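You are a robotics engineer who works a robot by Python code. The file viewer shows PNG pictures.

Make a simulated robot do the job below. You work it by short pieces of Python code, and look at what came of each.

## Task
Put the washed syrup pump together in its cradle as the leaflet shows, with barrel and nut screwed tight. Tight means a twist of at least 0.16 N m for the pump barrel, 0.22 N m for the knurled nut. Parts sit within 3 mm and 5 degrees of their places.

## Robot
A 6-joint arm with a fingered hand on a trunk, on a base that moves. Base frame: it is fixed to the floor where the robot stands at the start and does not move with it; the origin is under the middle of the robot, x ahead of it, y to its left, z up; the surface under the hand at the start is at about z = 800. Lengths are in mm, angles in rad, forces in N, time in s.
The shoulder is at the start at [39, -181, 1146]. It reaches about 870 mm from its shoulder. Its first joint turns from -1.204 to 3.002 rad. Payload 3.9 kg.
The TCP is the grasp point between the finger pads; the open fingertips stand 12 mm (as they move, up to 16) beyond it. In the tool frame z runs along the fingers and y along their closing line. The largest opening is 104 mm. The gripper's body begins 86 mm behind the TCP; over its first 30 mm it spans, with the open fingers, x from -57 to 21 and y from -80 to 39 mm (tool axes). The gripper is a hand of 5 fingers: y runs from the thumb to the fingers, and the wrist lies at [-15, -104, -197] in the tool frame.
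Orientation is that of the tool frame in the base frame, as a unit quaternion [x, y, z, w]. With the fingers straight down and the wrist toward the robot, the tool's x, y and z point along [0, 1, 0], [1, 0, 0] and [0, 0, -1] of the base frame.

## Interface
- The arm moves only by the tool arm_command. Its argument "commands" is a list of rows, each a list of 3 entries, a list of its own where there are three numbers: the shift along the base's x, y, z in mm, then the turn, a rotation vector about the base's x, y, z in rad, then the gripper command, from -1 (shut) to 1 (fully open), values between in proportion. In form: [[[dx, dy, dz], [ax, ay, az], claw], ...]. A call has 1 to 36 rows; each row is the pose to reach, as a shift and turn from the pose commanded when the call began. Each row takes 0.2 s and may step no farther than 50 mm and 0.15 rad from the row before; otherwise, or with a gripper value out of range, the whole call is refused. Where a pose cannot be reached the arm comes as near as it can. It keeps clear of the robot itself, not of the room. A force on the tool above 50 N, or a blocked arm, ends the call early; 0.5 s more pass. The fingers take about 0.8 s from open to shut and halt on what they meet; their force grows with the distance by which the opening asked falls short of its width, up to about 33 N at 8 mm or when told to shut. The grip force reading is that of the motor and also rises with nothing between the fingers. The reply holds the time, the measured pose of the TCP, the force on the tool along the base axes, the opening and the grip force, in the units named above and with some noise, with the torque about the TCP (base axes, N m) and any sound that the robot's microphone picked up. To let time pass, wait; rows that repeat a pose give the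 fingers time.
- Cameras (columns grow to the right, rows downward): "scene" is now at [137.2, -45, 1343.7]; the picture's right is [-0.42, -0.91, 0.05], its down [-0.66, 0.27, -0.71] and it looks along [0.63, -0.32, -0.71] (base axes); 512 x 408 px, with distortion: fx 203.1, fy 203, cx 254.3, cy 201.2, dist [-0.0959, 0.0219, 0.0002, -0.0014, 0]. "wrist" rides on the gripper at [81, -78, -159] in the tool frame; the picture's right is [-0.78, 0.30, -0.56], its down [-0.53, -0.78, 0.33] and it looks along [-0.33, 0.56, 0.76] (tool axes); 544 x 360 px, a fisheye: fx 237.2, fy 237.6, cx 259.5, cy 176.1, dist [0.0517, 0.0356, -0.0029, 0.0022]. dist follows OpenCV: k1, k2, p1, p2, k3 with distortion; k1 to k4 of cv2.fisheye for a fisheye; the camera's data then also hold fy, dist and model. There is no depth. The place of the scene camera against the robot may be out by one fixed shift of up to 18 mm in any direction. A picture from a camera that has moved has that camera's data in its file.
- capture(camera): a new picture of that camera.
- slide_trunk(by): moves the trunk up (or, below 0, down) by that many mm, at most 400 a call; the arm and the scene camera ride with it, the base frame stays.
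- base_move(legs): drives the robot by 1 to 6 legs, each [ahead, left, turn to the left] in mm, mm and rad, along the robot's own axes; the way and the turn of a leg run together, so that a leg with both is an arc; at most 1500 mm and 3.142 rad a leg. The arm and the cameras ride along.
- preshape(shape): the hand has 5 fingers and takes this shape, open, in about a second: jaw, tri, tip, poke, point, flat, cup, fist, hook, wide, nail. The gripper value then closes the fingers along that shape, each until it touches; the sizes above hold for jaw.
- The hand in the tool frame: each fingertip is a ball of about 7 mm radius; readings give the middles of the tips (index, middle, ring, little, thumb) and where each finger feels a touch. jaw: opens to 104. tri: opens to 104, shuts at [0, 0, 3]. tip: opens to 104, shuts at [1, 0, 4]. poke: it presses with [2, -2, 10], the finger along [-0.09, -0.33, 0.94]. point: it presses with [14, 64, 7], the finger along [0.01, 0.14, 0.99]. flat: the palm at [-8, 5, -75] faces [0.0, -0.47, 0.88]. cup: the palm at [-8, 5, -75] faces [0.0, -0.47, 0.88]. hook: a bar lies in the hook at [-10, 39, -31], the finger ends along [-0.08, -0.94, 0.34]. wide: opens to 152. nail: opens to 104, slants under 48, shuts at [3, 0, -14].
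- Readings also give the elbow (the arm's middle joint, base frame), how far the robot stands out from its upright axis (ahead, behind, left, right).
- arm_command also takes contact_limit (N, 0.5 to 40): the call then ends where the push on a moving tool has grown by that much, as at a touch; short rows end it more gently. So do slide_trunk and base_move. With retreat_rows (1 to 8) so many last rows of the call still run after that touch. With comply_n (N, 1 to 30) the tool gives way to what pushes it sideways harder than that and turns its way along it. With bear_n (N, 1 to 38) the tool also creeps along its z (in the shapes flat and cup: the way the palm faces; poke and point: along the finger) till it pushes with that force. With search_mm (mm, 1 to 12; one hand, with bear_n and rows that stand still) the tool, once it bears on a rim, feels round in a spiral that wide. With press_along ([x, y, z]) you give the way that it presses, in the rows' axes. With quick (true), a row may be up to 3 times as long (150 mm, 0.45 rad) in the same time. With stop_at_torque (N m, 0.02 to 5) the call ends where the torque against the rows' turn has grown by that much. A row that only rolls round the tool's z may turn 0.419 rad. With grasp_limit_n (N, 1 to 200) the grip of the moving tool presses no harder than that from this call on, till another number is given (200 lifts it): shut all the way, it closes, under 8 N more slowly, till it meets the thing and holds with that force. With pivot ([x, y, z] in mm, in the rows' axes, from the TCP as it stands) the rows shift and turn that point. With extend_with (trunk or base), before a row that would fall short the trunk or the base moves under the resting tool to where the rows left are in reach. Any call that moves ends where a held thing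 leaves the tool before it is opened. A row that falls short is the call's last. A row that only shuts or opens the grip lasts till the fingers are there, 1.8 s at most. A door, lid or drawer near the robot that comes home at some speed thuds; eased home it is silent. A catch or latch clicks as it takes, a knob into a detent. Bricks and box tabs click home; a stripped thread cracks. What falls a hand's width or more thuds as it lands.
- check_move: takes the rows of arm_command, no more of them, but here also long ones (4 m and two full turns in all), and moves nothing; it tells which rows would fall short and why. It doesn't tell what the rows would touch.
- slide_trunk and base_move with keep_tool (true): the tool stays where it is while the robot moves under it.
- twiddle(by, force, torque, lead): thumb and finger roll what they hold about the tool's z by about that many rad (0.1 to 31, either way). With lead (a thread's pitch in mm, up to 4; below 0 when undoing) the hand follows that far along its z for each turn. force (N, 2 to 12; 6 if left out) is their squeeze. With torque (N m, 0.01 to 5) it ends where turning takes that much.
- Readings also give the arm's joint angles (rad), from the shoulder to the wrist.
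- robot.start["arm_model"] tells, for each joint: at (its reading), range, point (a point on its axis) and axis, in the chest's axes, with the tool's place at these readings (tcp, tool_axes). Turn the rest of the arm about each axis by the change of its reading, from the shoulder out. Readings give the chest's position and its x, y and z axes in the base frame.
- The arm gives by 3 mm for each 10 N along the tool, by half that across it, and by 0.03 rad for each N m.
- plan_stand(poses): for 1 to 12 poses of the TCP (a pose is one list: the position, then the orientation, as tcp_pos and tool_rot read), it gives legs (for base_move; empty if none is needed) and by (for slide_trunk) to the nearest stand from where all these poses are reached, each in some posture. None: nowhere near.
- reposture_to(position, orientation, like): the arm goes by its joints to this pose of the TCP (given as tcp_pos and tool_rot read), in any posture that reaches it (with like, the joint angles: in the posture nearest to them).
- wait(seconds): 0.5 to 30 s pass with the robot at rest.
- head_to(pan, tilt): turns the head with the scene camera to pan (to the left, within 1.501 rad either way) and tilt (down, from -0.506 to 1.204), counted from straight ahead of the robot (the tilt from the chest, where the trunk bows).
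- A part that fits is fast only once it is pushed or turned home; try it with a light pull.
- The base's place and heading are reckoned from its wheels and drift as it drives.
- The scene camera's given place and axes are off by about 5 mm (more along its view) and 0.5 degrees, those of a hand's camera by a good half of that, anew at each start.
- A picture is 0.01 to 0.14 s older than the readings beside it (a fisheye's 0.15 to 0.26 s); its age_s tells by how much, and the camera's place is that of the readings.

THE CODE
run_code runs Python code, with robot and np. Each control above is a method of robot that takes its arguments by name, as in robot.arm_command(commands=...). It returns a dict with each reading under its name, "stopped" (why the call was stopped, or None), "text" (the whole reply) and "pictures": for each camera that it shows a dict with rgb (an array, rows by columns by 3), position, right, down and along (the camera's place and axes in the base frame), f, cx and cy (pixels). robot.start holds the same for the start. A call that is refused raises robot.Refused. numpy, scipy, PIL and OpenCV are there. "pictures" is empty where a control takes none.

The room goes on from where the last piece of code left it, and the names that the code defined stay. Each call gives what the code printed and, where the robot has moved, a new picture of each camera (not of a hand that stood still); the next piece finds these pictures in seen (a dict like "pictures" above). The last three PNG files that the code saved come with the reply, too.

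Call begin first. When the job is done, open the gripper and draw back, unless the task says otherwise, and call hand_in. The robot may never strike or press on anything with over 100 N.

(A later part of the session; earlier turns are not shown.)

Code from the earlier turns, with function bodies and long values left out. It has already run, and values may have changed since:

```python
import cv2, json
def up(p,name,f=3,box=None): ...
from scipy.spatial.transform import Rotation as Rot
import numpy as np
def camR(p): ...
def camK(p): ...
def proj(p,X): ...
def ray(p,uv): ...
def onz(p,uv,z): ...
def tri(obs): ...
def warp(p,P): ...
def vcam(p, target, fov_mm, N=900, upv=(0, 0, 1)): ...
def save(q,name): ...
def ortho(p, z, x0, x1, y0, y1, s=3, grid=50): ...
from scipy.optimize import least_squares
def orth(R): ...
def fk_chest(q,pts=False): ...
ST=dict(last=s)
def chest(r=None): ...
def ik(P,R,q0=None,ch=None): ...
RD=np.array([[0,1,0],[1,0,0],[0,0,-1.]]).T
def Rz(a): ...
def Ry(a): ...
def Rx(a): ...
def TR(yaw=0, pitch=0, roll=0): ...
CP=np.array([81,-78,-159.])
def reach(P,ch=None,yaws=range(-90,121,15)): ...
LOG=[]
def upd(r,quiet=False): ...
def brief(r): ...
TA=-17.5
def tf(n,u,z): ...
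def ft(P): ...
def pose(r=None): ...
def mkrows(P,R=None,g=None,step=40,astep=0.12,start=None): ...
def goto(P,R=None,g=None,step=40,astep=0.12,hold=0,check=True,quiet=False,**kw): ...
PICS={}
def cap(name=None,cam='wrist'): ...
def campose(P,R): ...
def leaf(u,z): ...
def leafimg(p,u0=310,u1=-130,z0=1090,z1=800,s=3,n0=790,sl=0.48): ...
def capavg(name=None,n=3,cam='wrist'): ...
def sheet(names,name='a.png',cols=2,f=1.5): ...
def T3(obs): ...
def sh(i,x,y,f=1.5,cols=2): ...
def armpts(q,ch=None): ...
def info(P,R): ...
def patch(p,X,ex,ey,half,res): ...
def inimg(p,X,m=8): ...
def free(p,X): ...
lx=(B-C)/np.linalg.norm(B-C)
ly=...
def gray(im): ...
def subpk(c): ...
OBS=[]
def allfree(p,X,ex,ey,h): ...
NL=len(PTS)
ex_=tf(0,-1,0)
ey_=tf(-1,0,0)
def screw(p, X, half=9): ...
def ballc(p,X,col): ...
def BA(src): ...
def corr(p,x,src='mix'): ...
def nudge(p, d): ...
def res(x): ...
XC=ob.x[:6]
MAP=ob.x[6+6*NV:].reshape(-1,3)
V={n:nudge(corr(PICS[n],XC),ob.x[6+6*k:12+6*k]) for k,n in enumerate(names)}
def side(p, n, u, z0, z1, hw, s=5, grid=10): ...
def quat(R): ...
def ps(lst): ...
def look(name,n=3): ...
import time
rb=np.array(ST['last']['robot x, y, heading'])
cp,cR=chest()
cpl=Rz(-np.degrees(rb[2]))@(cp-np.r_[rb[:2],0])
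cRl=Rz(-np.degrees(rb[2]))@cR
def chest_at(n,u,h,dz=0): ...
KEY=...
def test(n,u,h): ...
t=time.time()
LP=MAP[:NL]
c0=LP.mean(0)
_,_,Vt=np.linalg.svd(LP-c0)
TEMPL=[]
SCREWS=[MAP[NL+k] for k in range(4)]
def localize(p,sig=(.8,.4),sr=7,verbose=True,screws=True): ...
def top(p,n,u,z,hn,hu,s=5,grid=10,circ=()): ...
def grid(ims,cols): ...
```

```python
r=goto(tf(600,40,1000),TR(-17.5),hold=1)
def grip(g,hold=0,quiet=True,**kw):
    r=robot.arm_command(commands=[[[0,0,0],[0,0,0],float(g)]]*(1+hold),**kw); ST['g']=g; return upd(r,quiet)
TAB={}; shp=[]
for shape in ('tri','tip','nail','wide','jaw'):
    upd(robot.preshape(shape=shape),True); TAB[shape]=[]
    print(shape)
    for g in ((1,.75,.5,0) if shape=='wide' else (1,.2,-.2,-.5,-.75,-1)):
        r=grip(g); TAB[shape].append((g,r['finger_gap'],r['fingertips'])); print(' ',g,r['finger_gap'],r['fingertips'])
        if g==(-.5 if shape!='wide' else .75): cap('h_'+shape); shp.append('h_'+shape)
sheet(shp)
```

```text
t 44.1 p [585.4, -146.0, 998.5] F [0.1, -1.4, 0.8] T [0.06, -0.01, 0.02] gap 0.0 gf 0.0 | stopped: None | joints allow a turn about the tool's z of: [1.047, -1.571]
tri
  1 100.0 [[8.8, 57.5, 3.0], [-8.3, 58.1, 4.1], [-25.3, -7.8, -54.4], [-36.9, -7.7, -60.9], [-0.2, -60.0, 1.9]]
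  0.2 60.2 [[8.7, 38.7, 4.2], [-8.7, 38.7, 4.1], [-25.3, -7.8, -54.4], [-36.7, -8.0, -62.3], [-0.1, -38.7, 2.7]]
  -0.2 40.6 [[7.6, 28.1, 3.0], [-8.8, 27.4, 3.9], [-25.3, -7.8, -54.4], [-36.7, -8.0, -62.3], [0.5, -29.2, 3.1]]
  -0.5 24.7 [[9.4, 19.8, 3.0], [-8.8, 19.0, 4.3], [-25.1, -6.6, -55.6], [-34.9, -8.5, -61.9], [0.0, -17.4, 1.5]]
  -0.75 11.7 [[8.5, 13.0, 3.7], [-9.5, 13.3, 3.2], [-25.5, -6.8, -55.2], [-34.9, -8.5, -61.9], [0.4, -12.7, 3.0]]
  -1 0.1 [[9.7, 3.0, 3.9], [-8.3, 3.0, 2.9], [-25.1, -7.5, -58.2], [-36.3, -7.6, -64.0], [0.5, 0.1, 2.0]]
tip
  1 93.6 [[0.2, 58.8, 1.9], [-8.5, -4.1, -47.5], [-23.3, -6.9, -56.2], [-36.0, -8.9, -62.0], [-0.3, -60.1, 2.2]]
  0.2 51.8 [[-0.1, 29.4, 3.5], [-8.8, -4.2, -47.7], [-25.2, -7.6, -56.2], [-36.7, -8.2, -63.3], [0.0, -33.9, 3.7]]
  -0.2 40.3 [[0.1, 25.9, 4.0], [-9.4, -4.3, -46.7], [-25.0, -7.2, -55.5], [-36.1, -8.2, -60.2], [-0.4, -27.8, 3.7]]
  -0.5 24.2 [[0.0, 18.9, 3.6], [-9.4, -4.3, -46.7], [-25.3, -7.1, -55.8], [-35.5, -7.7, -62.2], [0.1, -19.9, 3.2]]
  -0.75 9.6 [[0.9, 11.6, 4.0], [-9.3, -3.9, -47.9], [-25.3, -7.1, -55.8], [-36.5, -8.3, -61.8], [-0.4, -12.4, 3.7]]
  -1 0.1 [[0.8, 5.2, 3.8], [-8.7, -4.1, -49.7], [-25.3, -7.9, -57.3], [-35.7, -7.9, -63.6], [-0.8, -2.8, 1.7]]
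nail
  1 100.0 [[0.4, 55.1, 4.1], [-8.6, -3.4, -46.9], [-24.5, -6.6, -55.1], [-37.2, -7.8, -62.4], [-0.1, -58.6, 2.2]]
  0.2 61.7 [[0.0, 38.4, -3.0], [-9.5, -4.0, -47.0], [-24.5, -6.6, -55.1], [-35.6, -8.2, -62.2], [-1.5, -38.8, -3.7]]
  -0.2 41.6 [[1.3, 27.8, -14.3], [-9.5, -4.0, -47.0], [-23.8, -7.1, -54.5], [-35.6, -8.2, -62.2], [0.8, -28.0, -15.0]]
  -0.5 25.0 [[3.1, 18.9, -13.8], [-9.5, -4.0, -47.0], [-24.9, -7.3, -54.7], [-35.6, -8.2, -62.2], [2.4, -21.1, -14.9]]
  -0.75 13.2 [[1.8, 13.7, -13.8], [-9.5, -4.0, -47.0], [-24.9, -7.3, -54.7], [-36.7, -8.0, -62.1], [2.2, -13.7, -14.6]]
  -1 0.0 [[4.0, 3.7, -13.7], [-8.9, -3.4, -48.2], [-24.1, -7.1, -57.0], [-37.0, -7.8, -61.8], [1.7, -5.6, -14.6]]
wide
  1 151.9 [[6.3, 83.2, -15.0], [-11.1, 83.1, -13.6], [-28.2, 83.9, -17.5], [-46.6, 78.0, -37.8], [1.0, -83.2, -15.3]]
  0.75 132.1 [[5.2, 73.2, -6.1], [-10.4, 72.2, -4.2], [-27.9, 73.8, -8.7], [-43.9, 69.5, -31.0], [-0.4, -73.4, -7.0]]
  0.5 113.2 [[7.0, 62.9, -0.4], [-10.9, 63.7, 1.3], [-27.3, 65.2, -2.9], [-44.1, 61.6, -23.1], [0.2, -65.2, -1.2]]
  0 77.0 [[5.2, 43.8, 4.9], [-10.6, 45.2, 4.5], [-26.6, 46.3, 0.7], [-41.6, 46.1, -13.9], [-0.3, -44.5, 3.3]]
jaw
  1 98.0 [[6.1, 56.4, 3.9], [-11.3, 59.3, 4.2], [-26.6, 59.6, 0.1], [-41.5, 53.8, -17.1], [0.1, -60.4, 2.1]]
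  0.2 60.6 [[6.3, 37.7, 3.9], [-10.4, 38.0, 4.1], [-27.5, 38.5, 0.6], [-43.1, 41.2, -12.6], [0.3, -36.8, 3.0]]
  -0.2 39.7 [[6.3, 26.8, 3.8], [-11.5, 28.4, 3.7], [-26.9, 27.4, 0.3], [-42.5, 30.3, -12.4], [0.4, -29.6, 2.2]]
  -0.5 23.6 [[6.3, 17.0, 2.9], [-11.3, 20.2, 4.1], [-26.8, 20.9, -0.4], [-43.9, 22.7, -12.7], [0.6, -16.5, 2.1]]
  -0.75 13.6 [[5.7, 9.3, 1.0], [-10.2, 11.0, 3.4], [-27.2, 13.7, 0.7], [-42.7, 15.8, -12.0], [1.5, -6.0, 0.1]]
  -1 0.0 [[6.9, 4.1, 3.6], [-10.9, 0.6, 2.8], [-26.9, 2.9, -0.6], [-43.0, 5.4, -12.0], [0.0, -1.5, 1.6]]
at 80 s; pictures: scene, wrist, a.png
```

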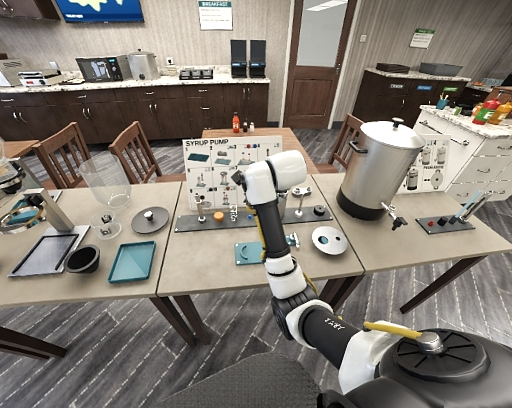

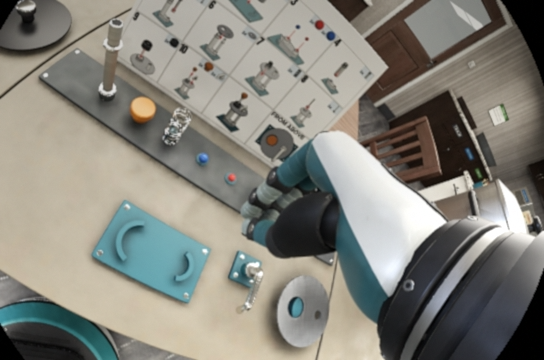

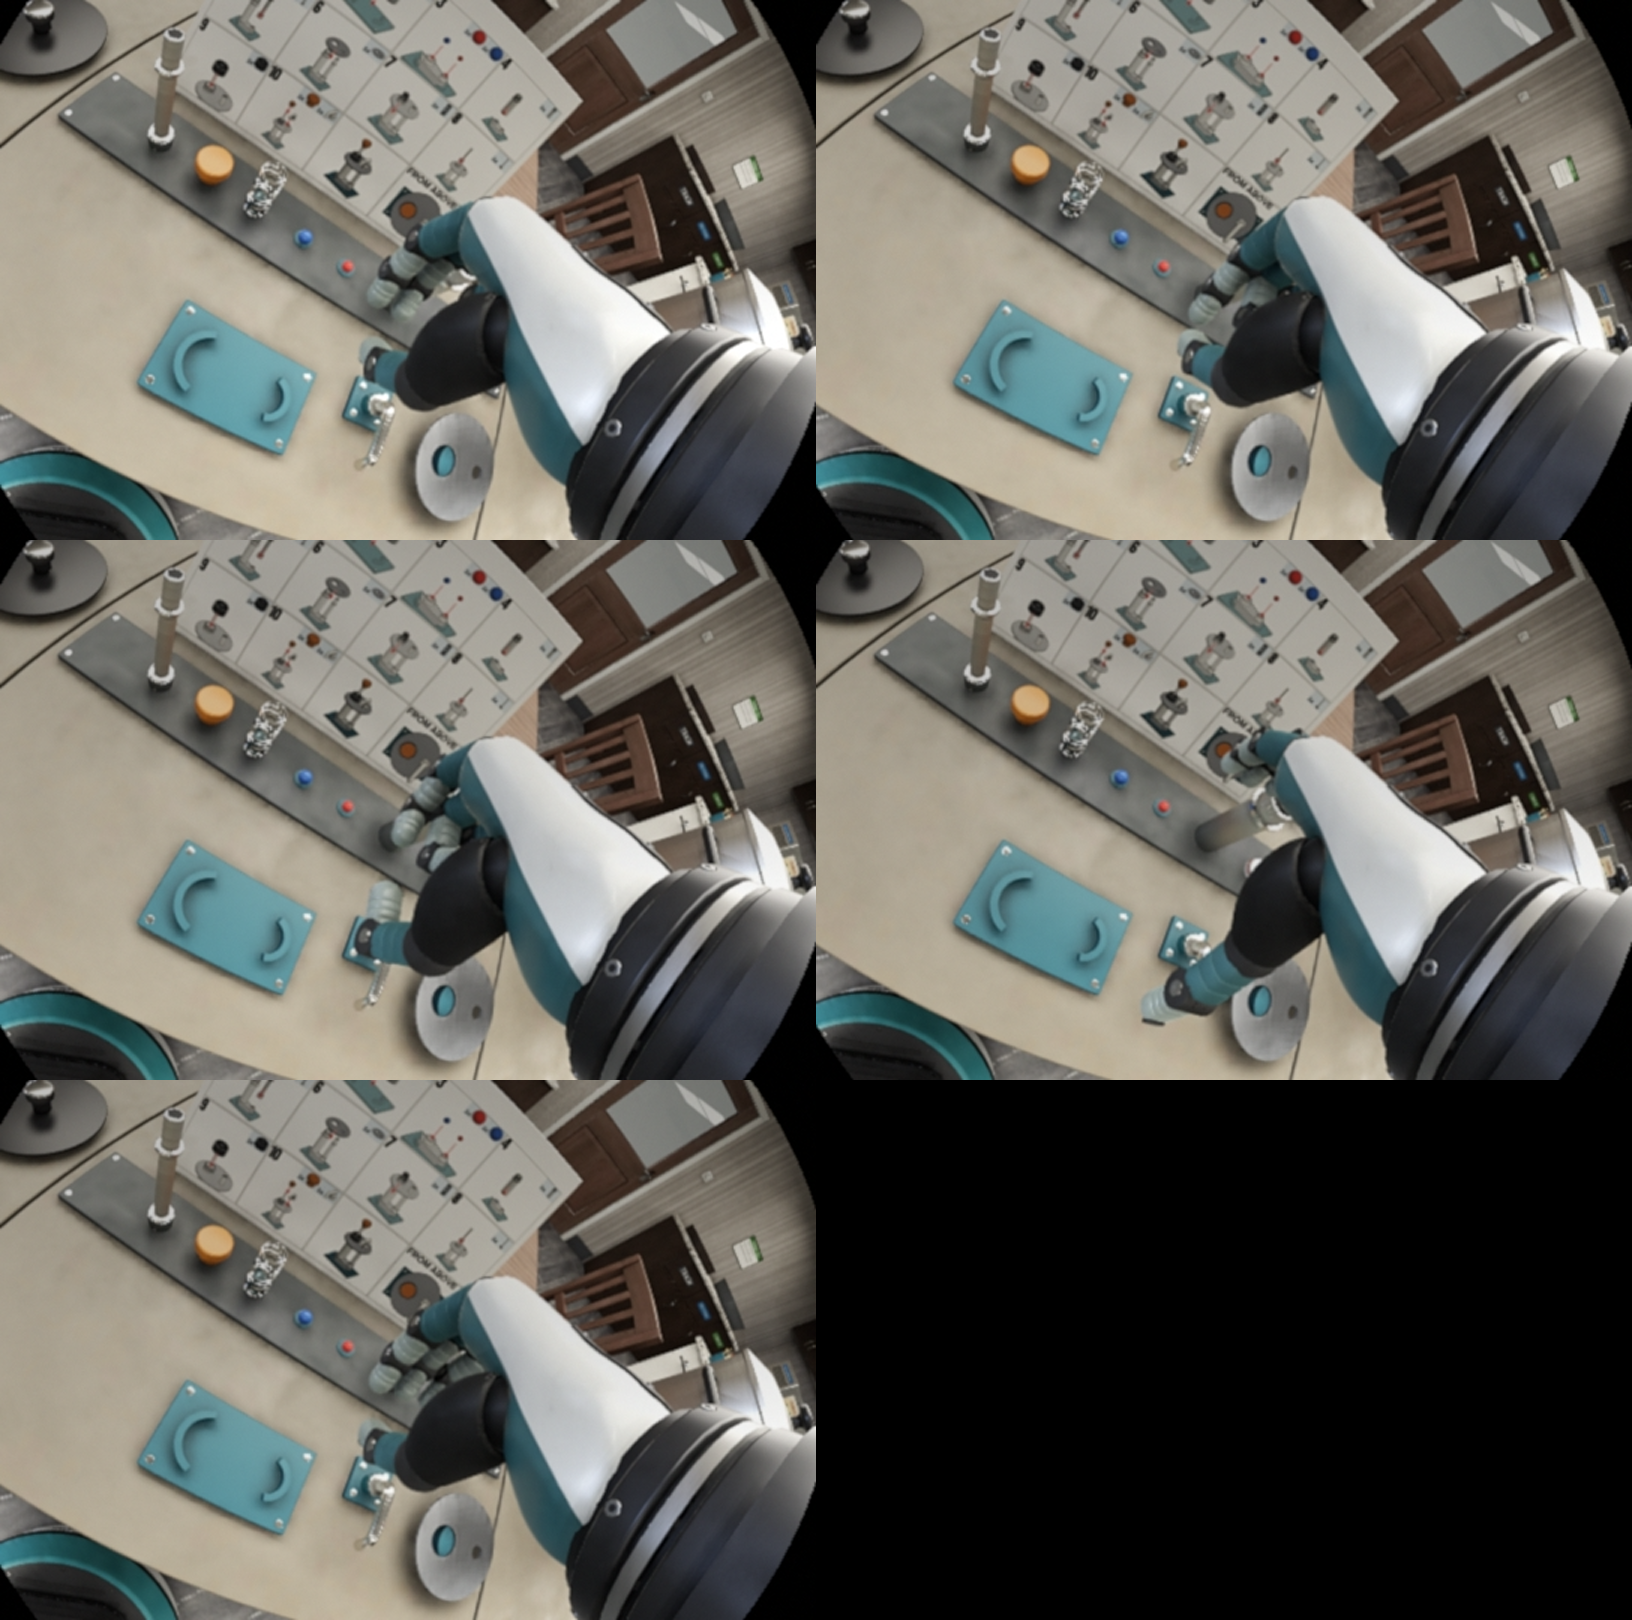

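```python
ST['oR']=np.eye(3); ST['ot']=np.zeros(3)
def pose(r=None):
    r=r or ST['last']; return ST['oR']@np.array(r['tcp_pos'],float)+ST['ot'],ST['oR']@Rot.from_quat(r['tool_rot']).as_matrix()
def chest(r=None):
    r=r or ST['last']; return ST['oR']@np.array(r['chest position'])+ST['ot'],ST['oR']@orth(np.array(r['chest axes']).T)
def mkrows(P,R=None,g=None,step=40,astep=0.12,start=None):
    P0,R0_=start or pose(); R=R0_ if R is None else R; g=ST['g'] if g is None else g
    d=ST['oR'].T@(np.asarray(P,float)-P0); w=ST['oR'].T@Rot.from_matrix(R@R0_.T).as_rotvec()
    n=int(max(1,np.ceil(np.linalg.norm(d)/step),np.ceil(np.linalg.norm(w)/astep)))
    return [[(d*k/n).tolist(),(w*k/n).tolist(),float(g)] for k in range(1,n+1)]
def cap(name=None,cam='wrist'):
    r=robot.capture(camera=cam); p=dict(r['pictures'][cam]); p['tcp']=pose()
    p['position']=ST['oR']@p['position']+ST['ot']
    for k in ('right','down','along'): p[k]=ST['oR']@p[k]
    if name: PICS[name]=p
    return p
def brief(r):
    txt=[l for l in r['text'].split('\n') if not any(l.startswith(k) for k in ('clock','tcp_pos','tool_rot','contact_force','torque:','finger_gap','gripper_force','shape','fingertips:','joint angles','elbow','trunk travel','robot x','stands out','chest','head pan'))]
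    P,R=pose(r); e=Rot.from_matrix(R@RD.T).as_euler('ZYX',degrees=True)
    print('t',r['clock'],'nuz',ft(P).round(1),'ypr',(e*[1,-1,1]).round(1),'F',ft(r['contact_force']).round(1),'T',ft(r['torque']).round(2),'gap',r['finger_gap'],'gf',r['gripper_force'],'| stopped:',r['stopped'],'|',' ; '.join(txt))
def reloc(name,apply=True):
    # after a base move: wide search, then take the correction as the map offset (turn about z and shift)
    p=look(name); q,d=localize(p,sig=(8,3),sr=12)
    if apply:
        Rn=Rz(np.degrees(d[5]/200)); c=p['position']
        t=c+d[:3]*[1,1,0]-Rn@c
        ST['oR'],ST['ot']=Rn@ST['oR'],Rn@ST['ot']+t
    V[name]=q; return q
upd(robot.preshape(shape='tri'),True); ST['g']=1
r=goto(tf(640,40,1030),TR(-17.5),g=.35,hold=1)
r=upd(robot.base_move(legs=[[66,-46,0]])); print(r['robot x, y, heading'],r['stands out'])
reloc('r1'); print(ST['oR'],ST['ot'])
for P in (tf(878,-190,821),tf(878,-190,900),tf(800,-190,1010),tf(567,72,829),tf(567,72,900),tf(680,0,1010)):
    print(ft(P),*info(P,TR(-13)))
```

```text
t 82.0 nuz [ 639.4   37.6 1030.9] ypr [-17.7  -0.2   0.3] F [-0.9  0.  -1.1] T [ 0.02 -0.   -0.01] gap 68.8 gf 0.1 | stopped: None | joints allow a turn about the tool's z of: [0.873, -1.396]
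t 83.8 nuz [ 716.1   17.1 1030.5] ypr [-17.7  -0.2   0.3] F [0.  0.6 0.7] T [ 0.03 -0.02  0.  ] gap 71.1 gf 0.0 | stopped: None | 
[149.8, 99.0, 0.004] [605.0, 313.0, 284.0, 361.0]
loc: leaflet 110 screws 3 shift(n,u,z) [ 0.2 -0.4  0.3] rot deg [-0.06 -0.1   0.04] rms 0.08
[[ 1.    -0.001  0.   ]
 [ 0.001  1.     0.   ]
 [ 0.     0.     1.   ]] [-0.051 -0.945  0.   ]
[ 878. -190.  821.] [ 1.105  0.484  0.     0.273  0.438 -0.76  -0.346] 3.7 elbow [ 495.  -97. 1113.] wrist [ 770. -211. 1018.]
[ 878. -190.  900.] [ 0.983  0.53   0.     0.723  0.416 -1.09  -0.185] 0.0 elbow [ 477. -117. 1085.] wrist [ 775. -213. 1097.]
[ 800. -190. 1010.] [ 0.704  0.74   0.     1.466  0.603 -1.515  0.12 ] 0.0 elbow [ 423. -192. 1055.] wrist [ 697. -213. 1207.]
[567.  72. 829.] [-0.001 -0.279  0.     2.111 -0.357 -1.403  0.061] 0.0 elbow [178.  60. 910.] wrist [ 464.   49. 1026.]
[567.  72. 900.] [ 0.137 -0.329  0.     2.233 -0.418 -1.639 -0.029] 0.0 elbow [215.  88. 920.] wrist [ 464.   49. 1097.]
[ 680.   -0. 1010.] [ 0.551  0.221  0.     2.061  0.088 -1.938  0.242] 0.0 elbow [387. -46. 962.] wrist [ 577.  -23. 1207.]
at 84 s; pictures: scene, wrist
```

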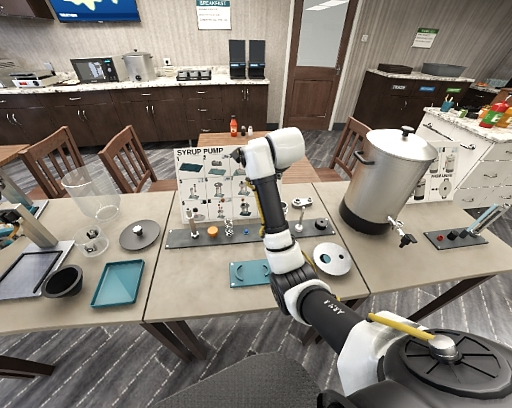

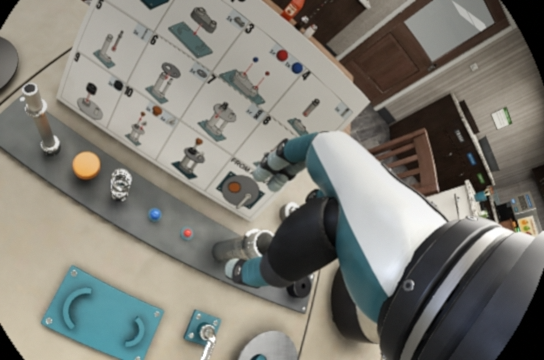

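```python
def TV(obs):
    X,e=tri([(V[n],uv) for n,uv in obs]); return ft(X).round(1),e
print('handle near',TV([('v16',sh(1,1519,208)),('v17',sh(2,610,723)),('v9',sh(2,718,610))]))
print('handle far',TV([('v16',sh(1,1481,150)),('v17',sh(2,566,654)),('v9',sh(2,686,560))]))
print('knob',TV([('v16',sh(1,1610,193)),('v17',sh(2,712,685)),('v15',sh(0,774,297))]))
r=goto(tf(740,-80,1020),TR(-15))
r=goto(tf(820,-170,990),TR(-12.5))
r=upd(robot.slide_trunk(by=-60))
print(*info(tf(878,-190,821),TR(-12.5)))
look('b1'); V['b1'],_=localize(V['b1'])
save(top(V['b1'],875,-190,822,45,70),'a.png')
```

```text
handle near (array([ 740.8, -342.1, 1100.3]), [[0.3, 0.4], [-0.4, -0.9], [-0.0, 0.3]])
handle far (array([ 803.9, -316.1, 1100.9]), [[0.1, -0.2], [-0.4, 1.2], [0.3, -0.8]])
knob (array([ 770.8, -441.8, 1199.2]), [[0.1, -0.2], [0.8, 0.1], [-0.7, 0.1]])
t 85.4 nuz [ 738.1  -80.1 1022.3] ypr [-14.9  -0.3   0.2] F [-0.2  0.5 -0.3] T [-0.03  0.02  0.03] gap 71.1 gf 0.0 | stopped: None | joints allow a turn about the tool's z of: [1.047, -1.396]
t 86.7 nuz [ 822.4 -171.5  990.1] ypr [-12.6   0.4  -0.3] F [ 0.2 -0.6  0.9] T [ 0.04  0.02 -0.01] gap 71.1 gf 0.0 | stopped: None | joints allow a turn about the tool's z of: [1.745, -0.873]
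t 88.0 nuz [ 821.9 -169.9  930.2] ypr [-12.6   0.3  -0.4] F [0.1 0.  0.2] T [ 0.02 -0.04  0.01] gap 71.1 gf 0.0 | stopped: None | 
[ 0.941  0.542  0.     0.814  0.449 -1.093 -0.164] 0.0 elbow [ 476. -124. 1003.] wrist [ 775. -214. 1018.]
loc: leaflet 28 screws 0 shift(n,u,z) [ 0.7 -0.4 -0. ] rot deg [ 0.01 -0.02 -0.1 ] rms 0.12
at 88 s; pictures: scene, wrist, a.png
```

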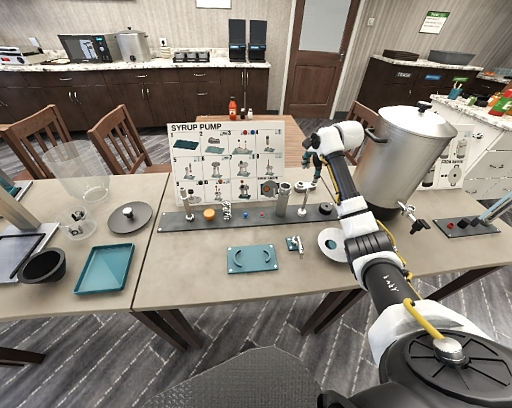

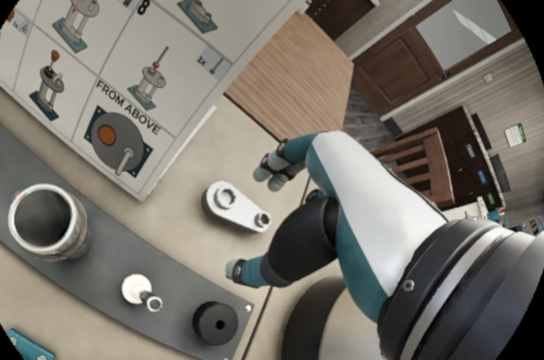

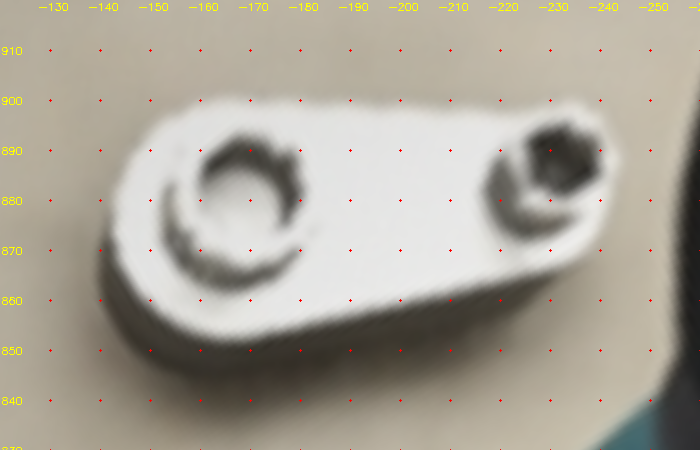

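```python
def fine(P,R=None,tol=.5,n=3,**kw):
    for i in range(n):
        P0,R0_=pose(); R1=R0_ if R is None else R
        if np.linalg.norm(P0-P)<tol and Rot.from_matrix(R1@R0_.T).magnitude()<.004: break
        r=goto(P,R1,hold=1,check=False,quiet=True,**kw)
        if r['stopped']: break
    brief(ST['last']); return ST['last']
Rb=TR(-12)
r=goto(tf(878.4,-189.2,870),Rb,g=.3,hold=1)
r=fine(tf(878.4,-189.2,850),Rb)
look('b2'); V['b2'],_=localize(V['b2'])
save(top(V['b2'],875,-190,822,45,70,circ=[(876.2,-166.3,24),(882,-226,16)]),'a.png')
```

```text
t 89.6 nuz [ 879.9 -190.4  869.8] ypr [-12.1   0.2   0.3] F [ 0.3  0.3 -0.6] T [-0.03 -0.01 -0.01] gap 68.5 gf 0.0 | stopped: None | joints allow a turn about the tool's z of: [1.222, -0.349]
t 92.0 nuz [ 877.4 -188.3  848.9] ypr [-11.9  -0.6   0.2] F [0.4 0.2 0.5] T [-0.01  0.01 -0.02] gap 68.5 gf 0.1 | stopped: None | joints allow a turn about the tool's z of: [1.222, -0.349]
loc: leaflet 6 screws 0 shift(n,u,z) [ 0.7 -0.2 -0.4] rot deg [-0.05 -0.03 -0.02] rms 0.26
at 93 s; pictures: scene, wrist, a.png
```

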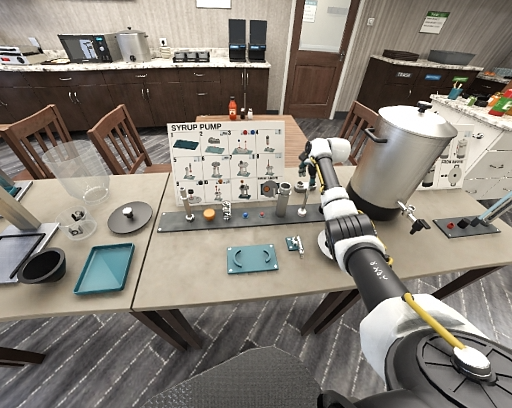

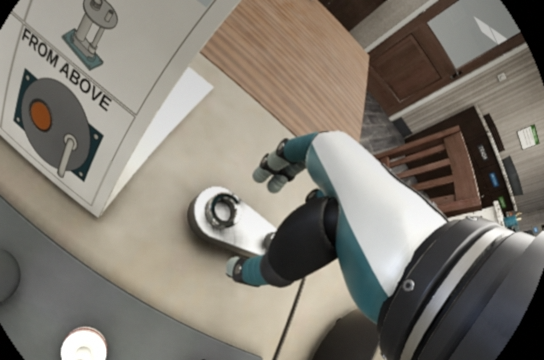

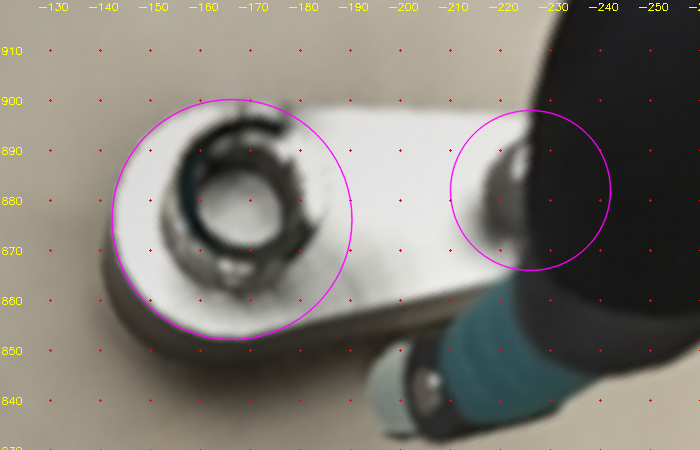

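```python
def rel(d,w=(0,0,0),g=None,step=40,hold=0,quiet=False,astep=.12,**kw):
    # shift d (table axes n,u,z) and turn w (deg about n,u,z) from the commanded pose
    D=ST['oR'].T@tf(*d); Wv=ST['oR'].T@tf(*np.radians(w)); g=ST['g'] if g is None else g
    n=int(max(1,np.ceil(np.linalg.norm(D)/step),np.ceil(np.linalg.norm(Wv)/astep)))
    rows=[[(D*k/n).tolist(),(Wv*k/n).tolist(),float(g)] for k in range(1,n+1)]; rows+=[rows[-1]]*hold
    r=robot.arm_command(commands=rows,**kw); ST['g']=g
    return upd(r,quiet)
def fine(P,R=None,tol=.6,n=4,gain=.6,**kw):
    for i in range(n):
        P0,R0_=pose(); R1=R0_ if R is None else R
        d=np.asarray(P)-P0; w=Rot.from_matrix(R1@R0_.T).as_rotvec()
        if np.linalg.norm(d)<tol and np.linalg.norm(w)<.005: break
        k=gain if np.linalg.norm(d)<4 else 1.
        r=rel(ft(d*k),np.degrees(ft(w))*(gain if np.linalg.norm(w)<.02 else 1),hold=1,quiet=True,**kw)
        if r['stopped']: break
    brief(ST['last']); return ST['last']
r=rel((0.5,-0.5,-31),step=8,contact_limit=5)
if not r['stopped']:
    r=fine(tf(878.2,-189,817.5),Rb)
    r=grip(-1,hold=1,quiet=False,grasp_limit_n=25); print(r['fingertips'])
```

```text
t 94.1 nuz [ 878.2 -190.4  816.3] ypr [-11.9  -0.8   0.2] F [0.9 0.1 0.3] T [-0.02 -0.01  0.01] gap 68.5 gf 0.1 | stopped: None | joints allow a turn about the tool's z of: [1.047, -0.349]
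t 96.6 nuz [ 876.9 -188.7  817.8] ypr [-11.9   0.2   0. ] F [-0.1 -0.3 -0.1] T [ 0.01 -0.02  0.  ] gap 68.5 gf 0.0 | stopped: None | joints allow a turn about the tool's z of: [1.047, -0.349]
t 98.9 nuz [ 878.2 -188.7  816.6] ypr [-11.9   0.2   0. ] F [-1.2 -0.8  0.5] T [ 0.03 -0.    0.01] gap 32.1 gf 24.9 | stopped: None | mean force: [-0.03, -0.07, -0.01] ; touch: [[8.6, 21.7, 3.5], [-8.9, 19.3, 4.3], -, -, [0.4, -22.4, 2.7]] ; joints allow a turn about the tool's z of: [1.047, -0.349]
[[8.1, 24.8, 3.7], [-10.6, 23.4, 4.0], [-25.1, -8.0, -61.9], [-36.7, -7.6, -68.3], [-0.2, -26.9, 2.7]]
at 99 s; pictures: scene, wrist
```

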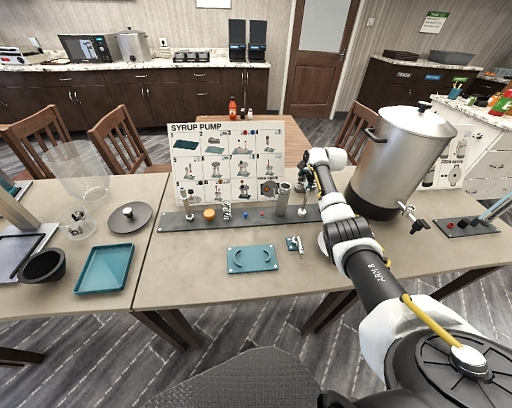

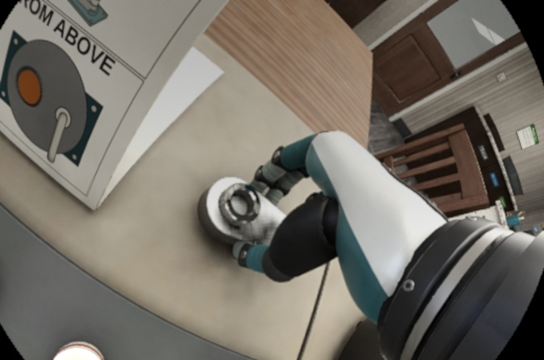

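```python
look('b3'); V['b3'],_=localize(V['b3'])
r=rel((0,0,25),step=8,hold=3)
look('b4'); print(ST['last']['mean force'])
def toolview(p,z,hx,hy,s=5,cx=0,cy=0,circ=()):
    # view on the plane z=const of the tool frame; up=+y, left=+x
    q=corr(campose(np.zeros(3),np.eye(3)),XC,'cam'); q['rgb']=p['rgb']
    ys=np.arange(cy+hy,cy-hy,-1/s); xs=np.arange(cx+hx,cx-hx,-1/s)
    P=np.stack(np.broadcast_arrays(xs[None,:],ys[:,None],z+0.),-1); im=warp(q,P).copy()
    for a in np.arange(np.ceil((cy-hy)/10)*10,cy+hy,10):
        v=int(round((cy+hy-a)*s)); cv2.putText(im,str(int(a)),(1,v+4),0,.35,(255,255,0),1)
        for b in np.arange(np.ceil((cx-hx)/10)*10,cx+hx,10): cv2.circle(im,(int(round((cx+hx-b)*s)),v),1,(255,0,0),-1)
    for b in np.arange(np.ceil((cx-hx)/10)*10,cx+hx,10): cv2.putText(im,str(int(b)),(int(round((cx+hx-b)*s))-8,10),0,.35,(255,255,0),1)
    for (b,a,r) in circ: cv2.circle(im,(int(round((cx+hx-b)*s*16)),int(round((cy+hy-a)*s*16))),int(round(r*s*16)),(255,0,255),1,cv2.LINE_AA,4)
    return im
save(grid([top(V['b3'],875,-190,822,45,70,circ=[(876.2,-166.3,24),(882,-226,16)]),toolview(V['b3'],-5.4,45,45,cx=10,circ=[(23,0,24)]),toolview(V['b4'],-5.4,45,45,cx=10,circ=[(23,0,24)])],2),'a.png')
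```

```text
no landmarks
t 101.0 nuz [ 878.4 -189.6  843.4] ypr [-11.7  -0.    0.2] F [ 0.1 -0.6 -4.2] T [0.03 0.01 0.02] gap 31.7 gf 25.6 | stopped: None | mean force: [-0.2, -0.51, -4.44] ; touch: [[8.4, 21.9, 4.4], [-8.2, 18.6, 4.0], -, -, [0.0, -21.7, 2.8]] ; joints allow a turn about the tool's z of: [1.222, -0.349]
[-0.09, -0.27, -4.15]
at 102 s; pictures: scene, wrist, a.png
```

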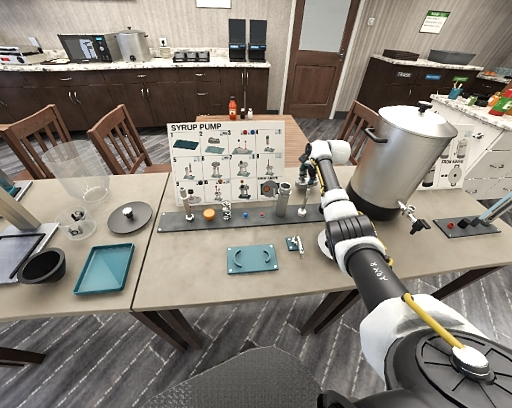

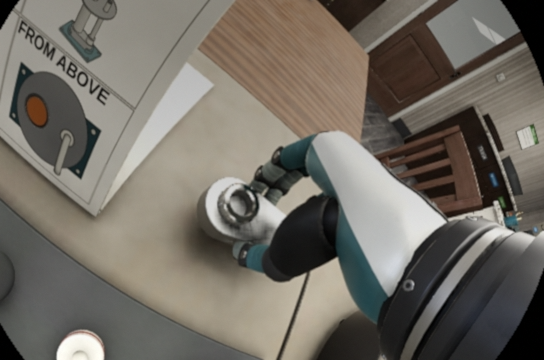

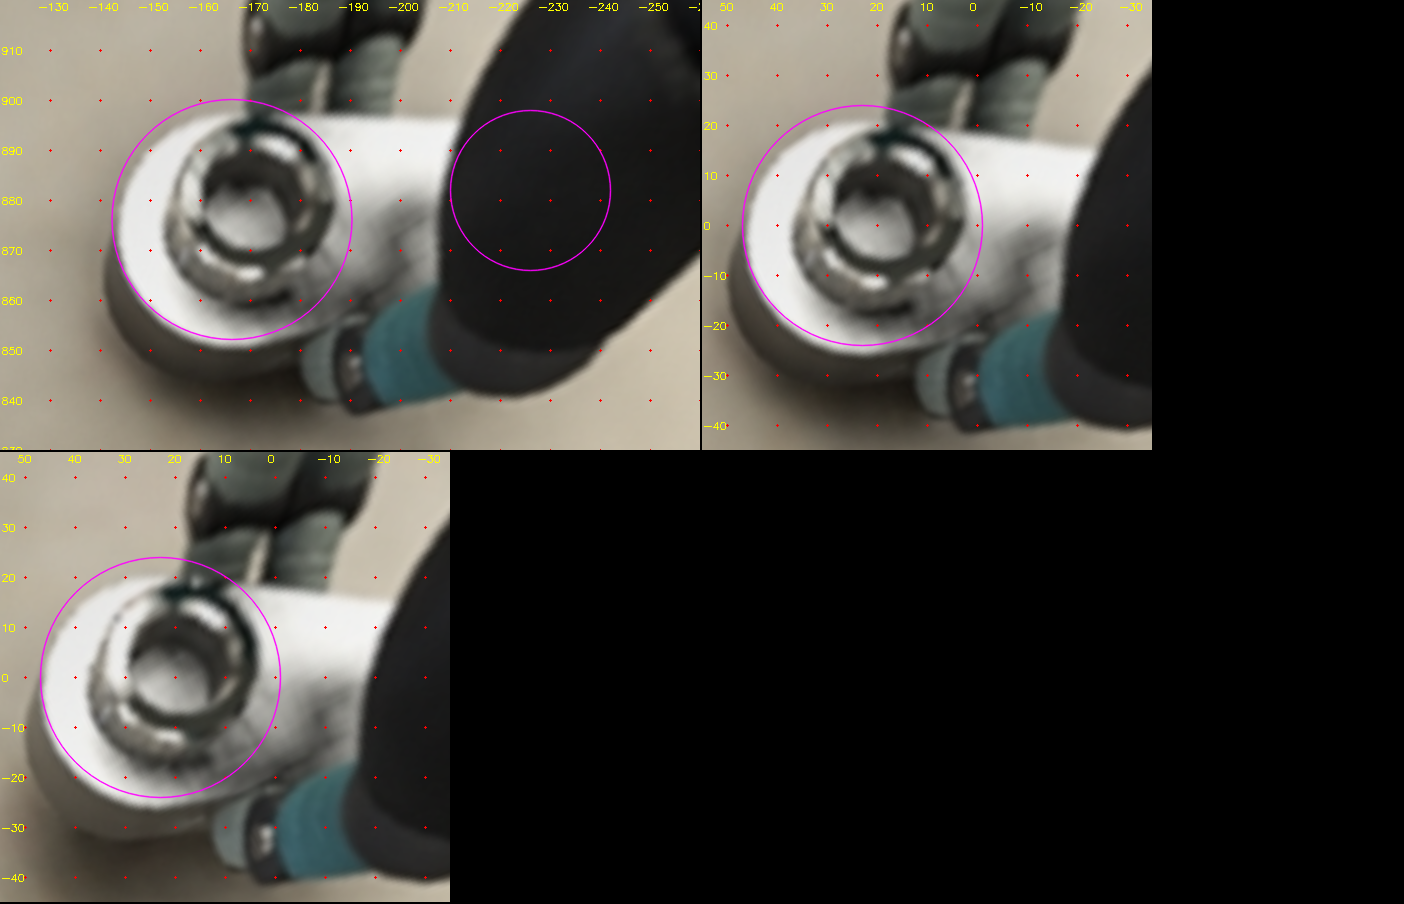

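```python
r=goto(tf(850,-185,935),Rb,step=25)
r=upd(robot.slide_trunk(by=60))
r=goto(tf(720,-90,1000),TR(-15),step=30)
r=goto(tf(640,-10,985),TR(-17),step=30)
r=goto(tf(600,50,900),TR(-17.5),step=30)
```

```text
t 102.9 nuz [ 848.6 -187.   934.7] ypr [-12.3  -0.1  -0.3] F [ 0.4 -0.2 -3.6] T [-0.01 -0.01 -0.03] gap 31.8 gf 25.6 | stopped: None | touch: [[8.9, 20.4, 3.5], [-7.9, 17.9, 4.0], -, -, [1.6, -23.5, 2.7]] ; joints allow a turn about the tool's z of: [1.571, -0.698]
t 104.3 nuz [ 852.6 -184.1  997.5] ypr [-12.1   0.1  -0.4] F [-0.3 -0.3  0.5] T [-0.03 -0.02  0.01] gap 6.2 gf 0.1 | stopped: the held thing left the tool; the commanded pose is now the measured one | stopped: the held thing left the tool; the commanded pose is now the measured one
t 106.2 nuz [ 716.4  -88.3 1000.3] ypr [-15.1  -0.2  -0. ] F [-0.6  0.3  0. ] T [-0.02  0.02 -0.03] gap 0.1 gf 25.1 | stopped: None | joints allow a turn about the tool's z of: [1.047, -1.571]
t 108.1 nuz [641.9  -9.9 984.4] ypr [-17.   -0.    0.2] F [-0.8  0.7 -0.1] T [ 0.02 -0.   -0.01] gap 0.1 gf 24.8 | stopped: None | joints allow a turn about the tool's z of: [0.873, -1.745]
NOT MOVED: would fall short: row 4 (row 4: the arm would meet the robot's body; short by 8.0 mm and 0.0 rad; no clear posture reaches the last pose from here; it does with the base 100.0 mm ahead and 0.0 to the left; it does with the tool turned by [0.087, 0.244, 0.0] rad about the base axes; with extend_with the robot looks for a place from which the rows are in reach)
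at 108 s; pictures: scene, wrist
```

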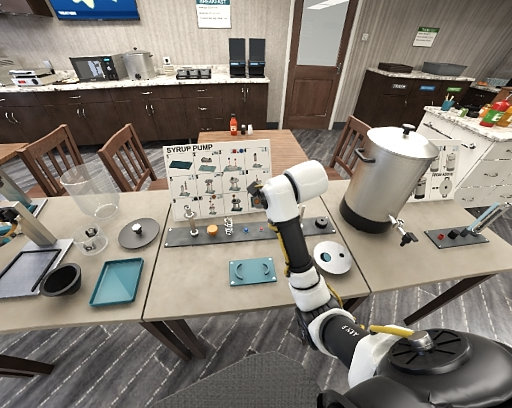

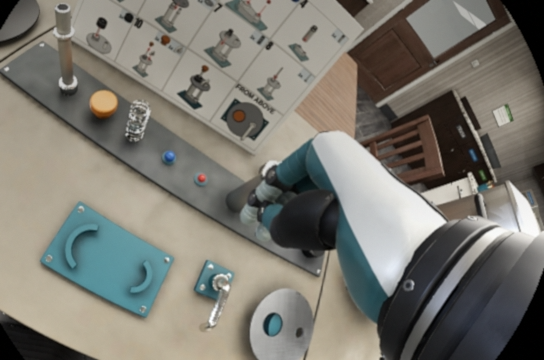

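```python
for l in LOG[-6:-2]: print(l['text'],'\n')
r=goto(tf(720,-120,1000),TR(-30,5),g=.3,hold=1)
r=goto(tf(790,-200,990),TR(-25,5),hold=1)
look('b5'); V['b5'],_=localize(V['b5'])
save(top(V['b5'],860,-170,811,160,160,3,grid=20),'a.png')
```

```text
clock: 101.0
tcp_pos: [780.5, -444.6, 843.4]
tool_rot: [0.776, 0.631, 0.001, -0.001]
contact_force: [-0.1, -0.6, -4.2]
mean force: [-0.2, -0.51, -4.44]
torque: [0.03, 0.0, 0.02]
finger_gap: 31.7
gripper_force: 25.6
shape: tri
fingertips: [[9.2, 25.6, 4.0], [-8.0, 22.5, 4.3], [-24.7, -4.1, -64.6], [-37.5, -5.8, -69.9], [-0.2, -26.9, 2.7]]
touch: [[8.4, 21.9, 4.4], [-8.2, 18.6, 4.0], -, -, [0.0, -21.7, 2.8]]
joint angles: [0.932, 0.565, 0.0, 0.904, 0.466, -1.173, -0.147]
elbow: [411.1, -263.2, 1003.1]
joints allow a turn about the tool's z of: [1.222, -0.349]
trunk travel left (down, up): [-274.0, 183.0]
robot x, y, heading: [149.7, 99.1, 0.004]
stands out: [688.0, 313.0, 284.0, 606.0]
chest position: [146.2, 89.4, 1170.2]
chest axes: [[0.9959, 0.0014, -0.0908], [-0.0011, 1.0, 0.0042], [0.0908, -0.0041, 0.9959]]
head pan, tilt: [-0.433, 0.682] 

clock: 101.5
tcp_pos: [780.5, -444.5, 843.4]
tool_rot: [0.776, 0.631, 0.001, -0.001]
contact_force: [-0.2, 0.1, -3.6]
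mean force: [-0.09, -0.27, -4.15]
torque: [0.0, -0.02, 0.0]
finger_gap: 31.7
gripper_force: 25.1
shape: tri
fingertips: [[9.2, 25.6, 4.0], [-8.0, 22.5, 4.3], [-24.7, -4.1, -64.6], [-37.5, -5.8, -69.9], [-0.2, -26.9, 2.7]]
touch: [[7.9, 20.6, 4.3], [-7.4, 18.2, 3.6], -, -, [-0.1, -22.2, 3.1]]
joint angles: [0.932, 0.565, 0.0, 0.904, 0.466, -1.173, -0.147]
elbow: [411.1, -263.2, 1003.1]
trunk travel left (down, up): [-274.0, 183.0]
robot x, y, heading: [149.7, 99.1, 0.004]
stands out: [688.0, 313.0, 284.0, 606.0]
chest position: [146.2, 89.4, 1170.2]
chest axes: [[0.9959, 0.0015, -0.0908], [-0.0011, 1.0, 0.0042], [0.0908, -0.0041, 0.9959]]
head pan, tilt: [-0.433, 0.682] 

clock: 102.9
tcp_pos: [752.8, -433.1, 934.7]
tool_rot: [0.779, 0.627, -0.003, 0.001]
contact_force: [0.3, -0.3, -3.6]
torque: [-0.01, -0.01, -0.03]
finger_gap: 31.8
gripper_force: 25.6
shape: tri
fingertips: [[8.4, 25.3, 3.8], [-8.0, 22.5, 4.3], [-25.1, -4.2, -65.8], [-37.2, -5.4, -71.2], [1.3, -26.8, 3.3]]
touch: [[8.9, 20.4, 3.5], [-7.9, 17.9, 4.0], -, -, [1.6, -23.5, 2.7]]
joint angles: [0.89, 0.641, 0.0, 1.251, 0.496, -1.454, -0.007]
elbow: [394.4, -284.8, 1005.3]
joints allow a turn about the tool's z of: [1.571, -0.698]
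trunk travel left (down, up): [-274.0, 183.0]
robot x, y, heading: [149.7, 99.1, 0.004]
stands out: [662.0, 313.0, 284.0, 592.0]
chest position: [146.1, 89.3, 1170.2]
chest axes: [[0.9959, 0.0015, -0.0907], [-0.0011, 1.0, 0.0043], [0.0907, -0.0041, 0.9959]]
head pan, tilt: [-0.433, 0.682] 

clock: 104.3
tcp_pos: [757.5, -431.6, 997.5]
tool_rot: [0.778, 0.628, -0.002, 0.003]
contact_force: [-0.4, -0.2, 0.5]
torque: [-0.03, -0.01, 0.01]
finger_gap: 6.2
gripper_force: 0.1
shape: tri
fingertips: [[9.2, 13.4, 3.6], [-9.1, 7.9, 3.9], [-24.6, -7.4, -55.1], [-35.9, -8.8, -62.0], [0.3, -10.5, 2.6]]
joint angles: [0.92, 0.609, 0.0, 1.169, 0.459, -1.443, -0.044]
elbow: [400.5, -276.4, 1072.1]
trunk travel left (down, up): [-330.0, 127.0]
robot x, y, heading: [149.7, 99.1, 0.004]
stands out: [653.0, 313.0, 284.0, 593.0]
chest position: [135.3, 90.1, 1223.7]
chest axes: [[0.9989, 0.0014, -0.0475], [-0.0012, 1.0, 0.004], [0.0475, -0.004, 0.9989]]
head pan, tilt: [-0.433, 0.682]
stopped: the held thing left the tool; the commanded pose is now the measured one 

t 109.6 nuz [ 719.5 -121.3  999.1] ypr [-30.    5.1   0.1] F [ 0.5  0.1 -0.2] T [-0.    0.01 -0.04] gap 65.6 gf 0.0 | stopped: None | joints allow a turn about the tool's z of: [0.873, -1.92]
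t 110.7 nuz [ 790.5 -199.1  993.3] ypr [-25.3   5.1   0.1] F [ 0.  -0.1 -1.1] T [ 0.02 -0.02  0.  ] gap 65.6 gf 0.1 | stopped: None | joints allow a turn about the tool's z of: [1.92, -1.571]
no landmarks
at 111 s; pictures: scene, wrist, a.png
```

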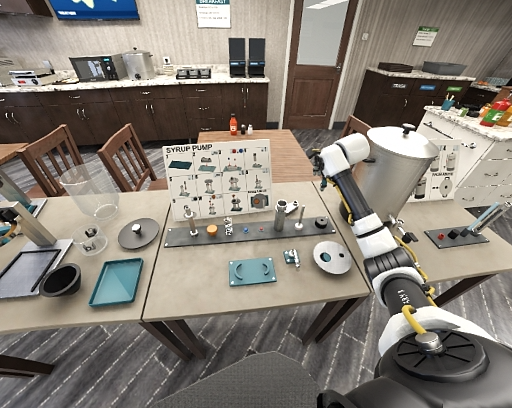

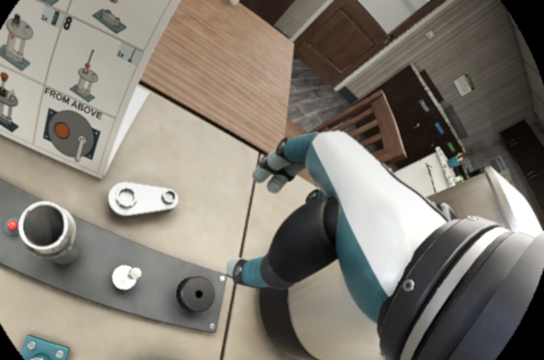

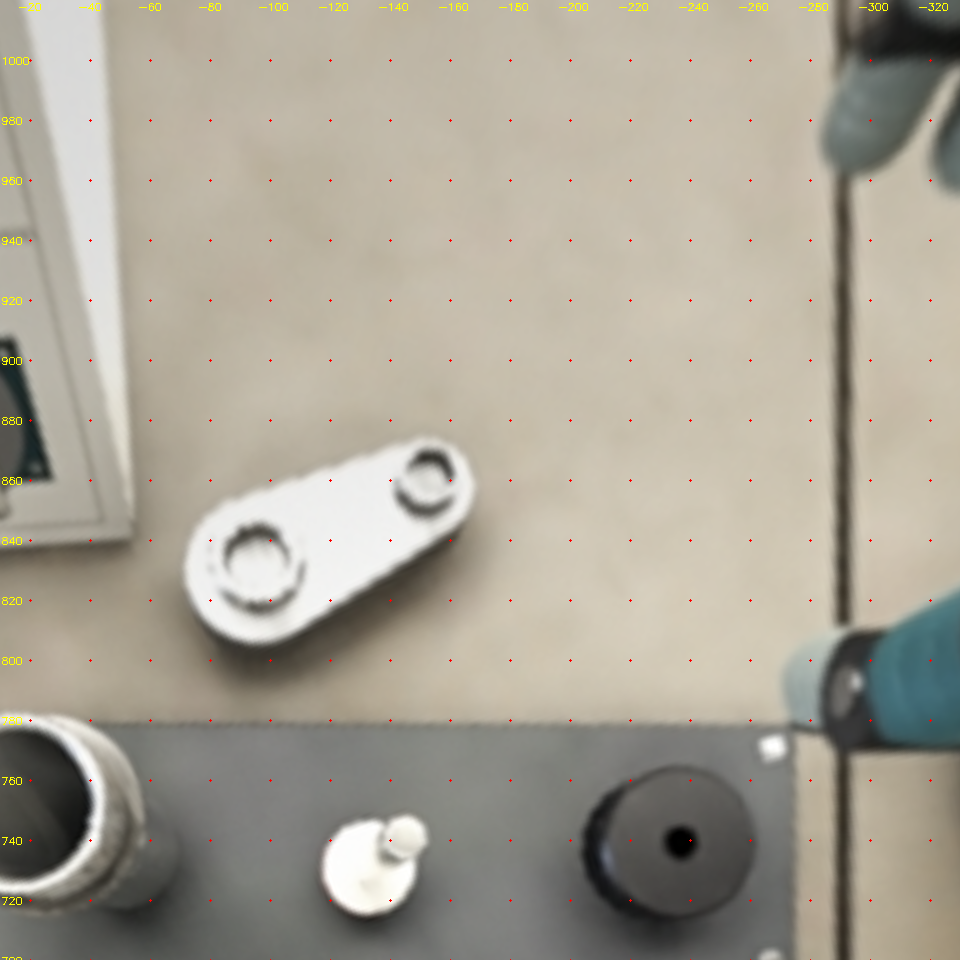

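```python
save(grid([top(V[n],790,-130,808,110,160,2.5,grid=20) for n in ('b1','b5','v17','r1')],2),'a.png')
def lview(p): 
    return patch(p,tf(850,20,880),lx,ly,90,.3)
save(grid([lview(V[n]) for n in ('b1','b5')],2),'b.png')
save(grid([side(V[n],736.8,-139,790,950,32) for n in ('v9','v16','v17','b1','b5')],5),'c.png')
print(V['b5']['position'],V['b5']['tcp'][0]+V['b5']['tcp'][1]@CP)
```

```text
[ 645.067 -317.741 1143.195] [ 645.131 -315.304 1143.989]
at 111 s; pictures: a.png, b.png, c.png
```

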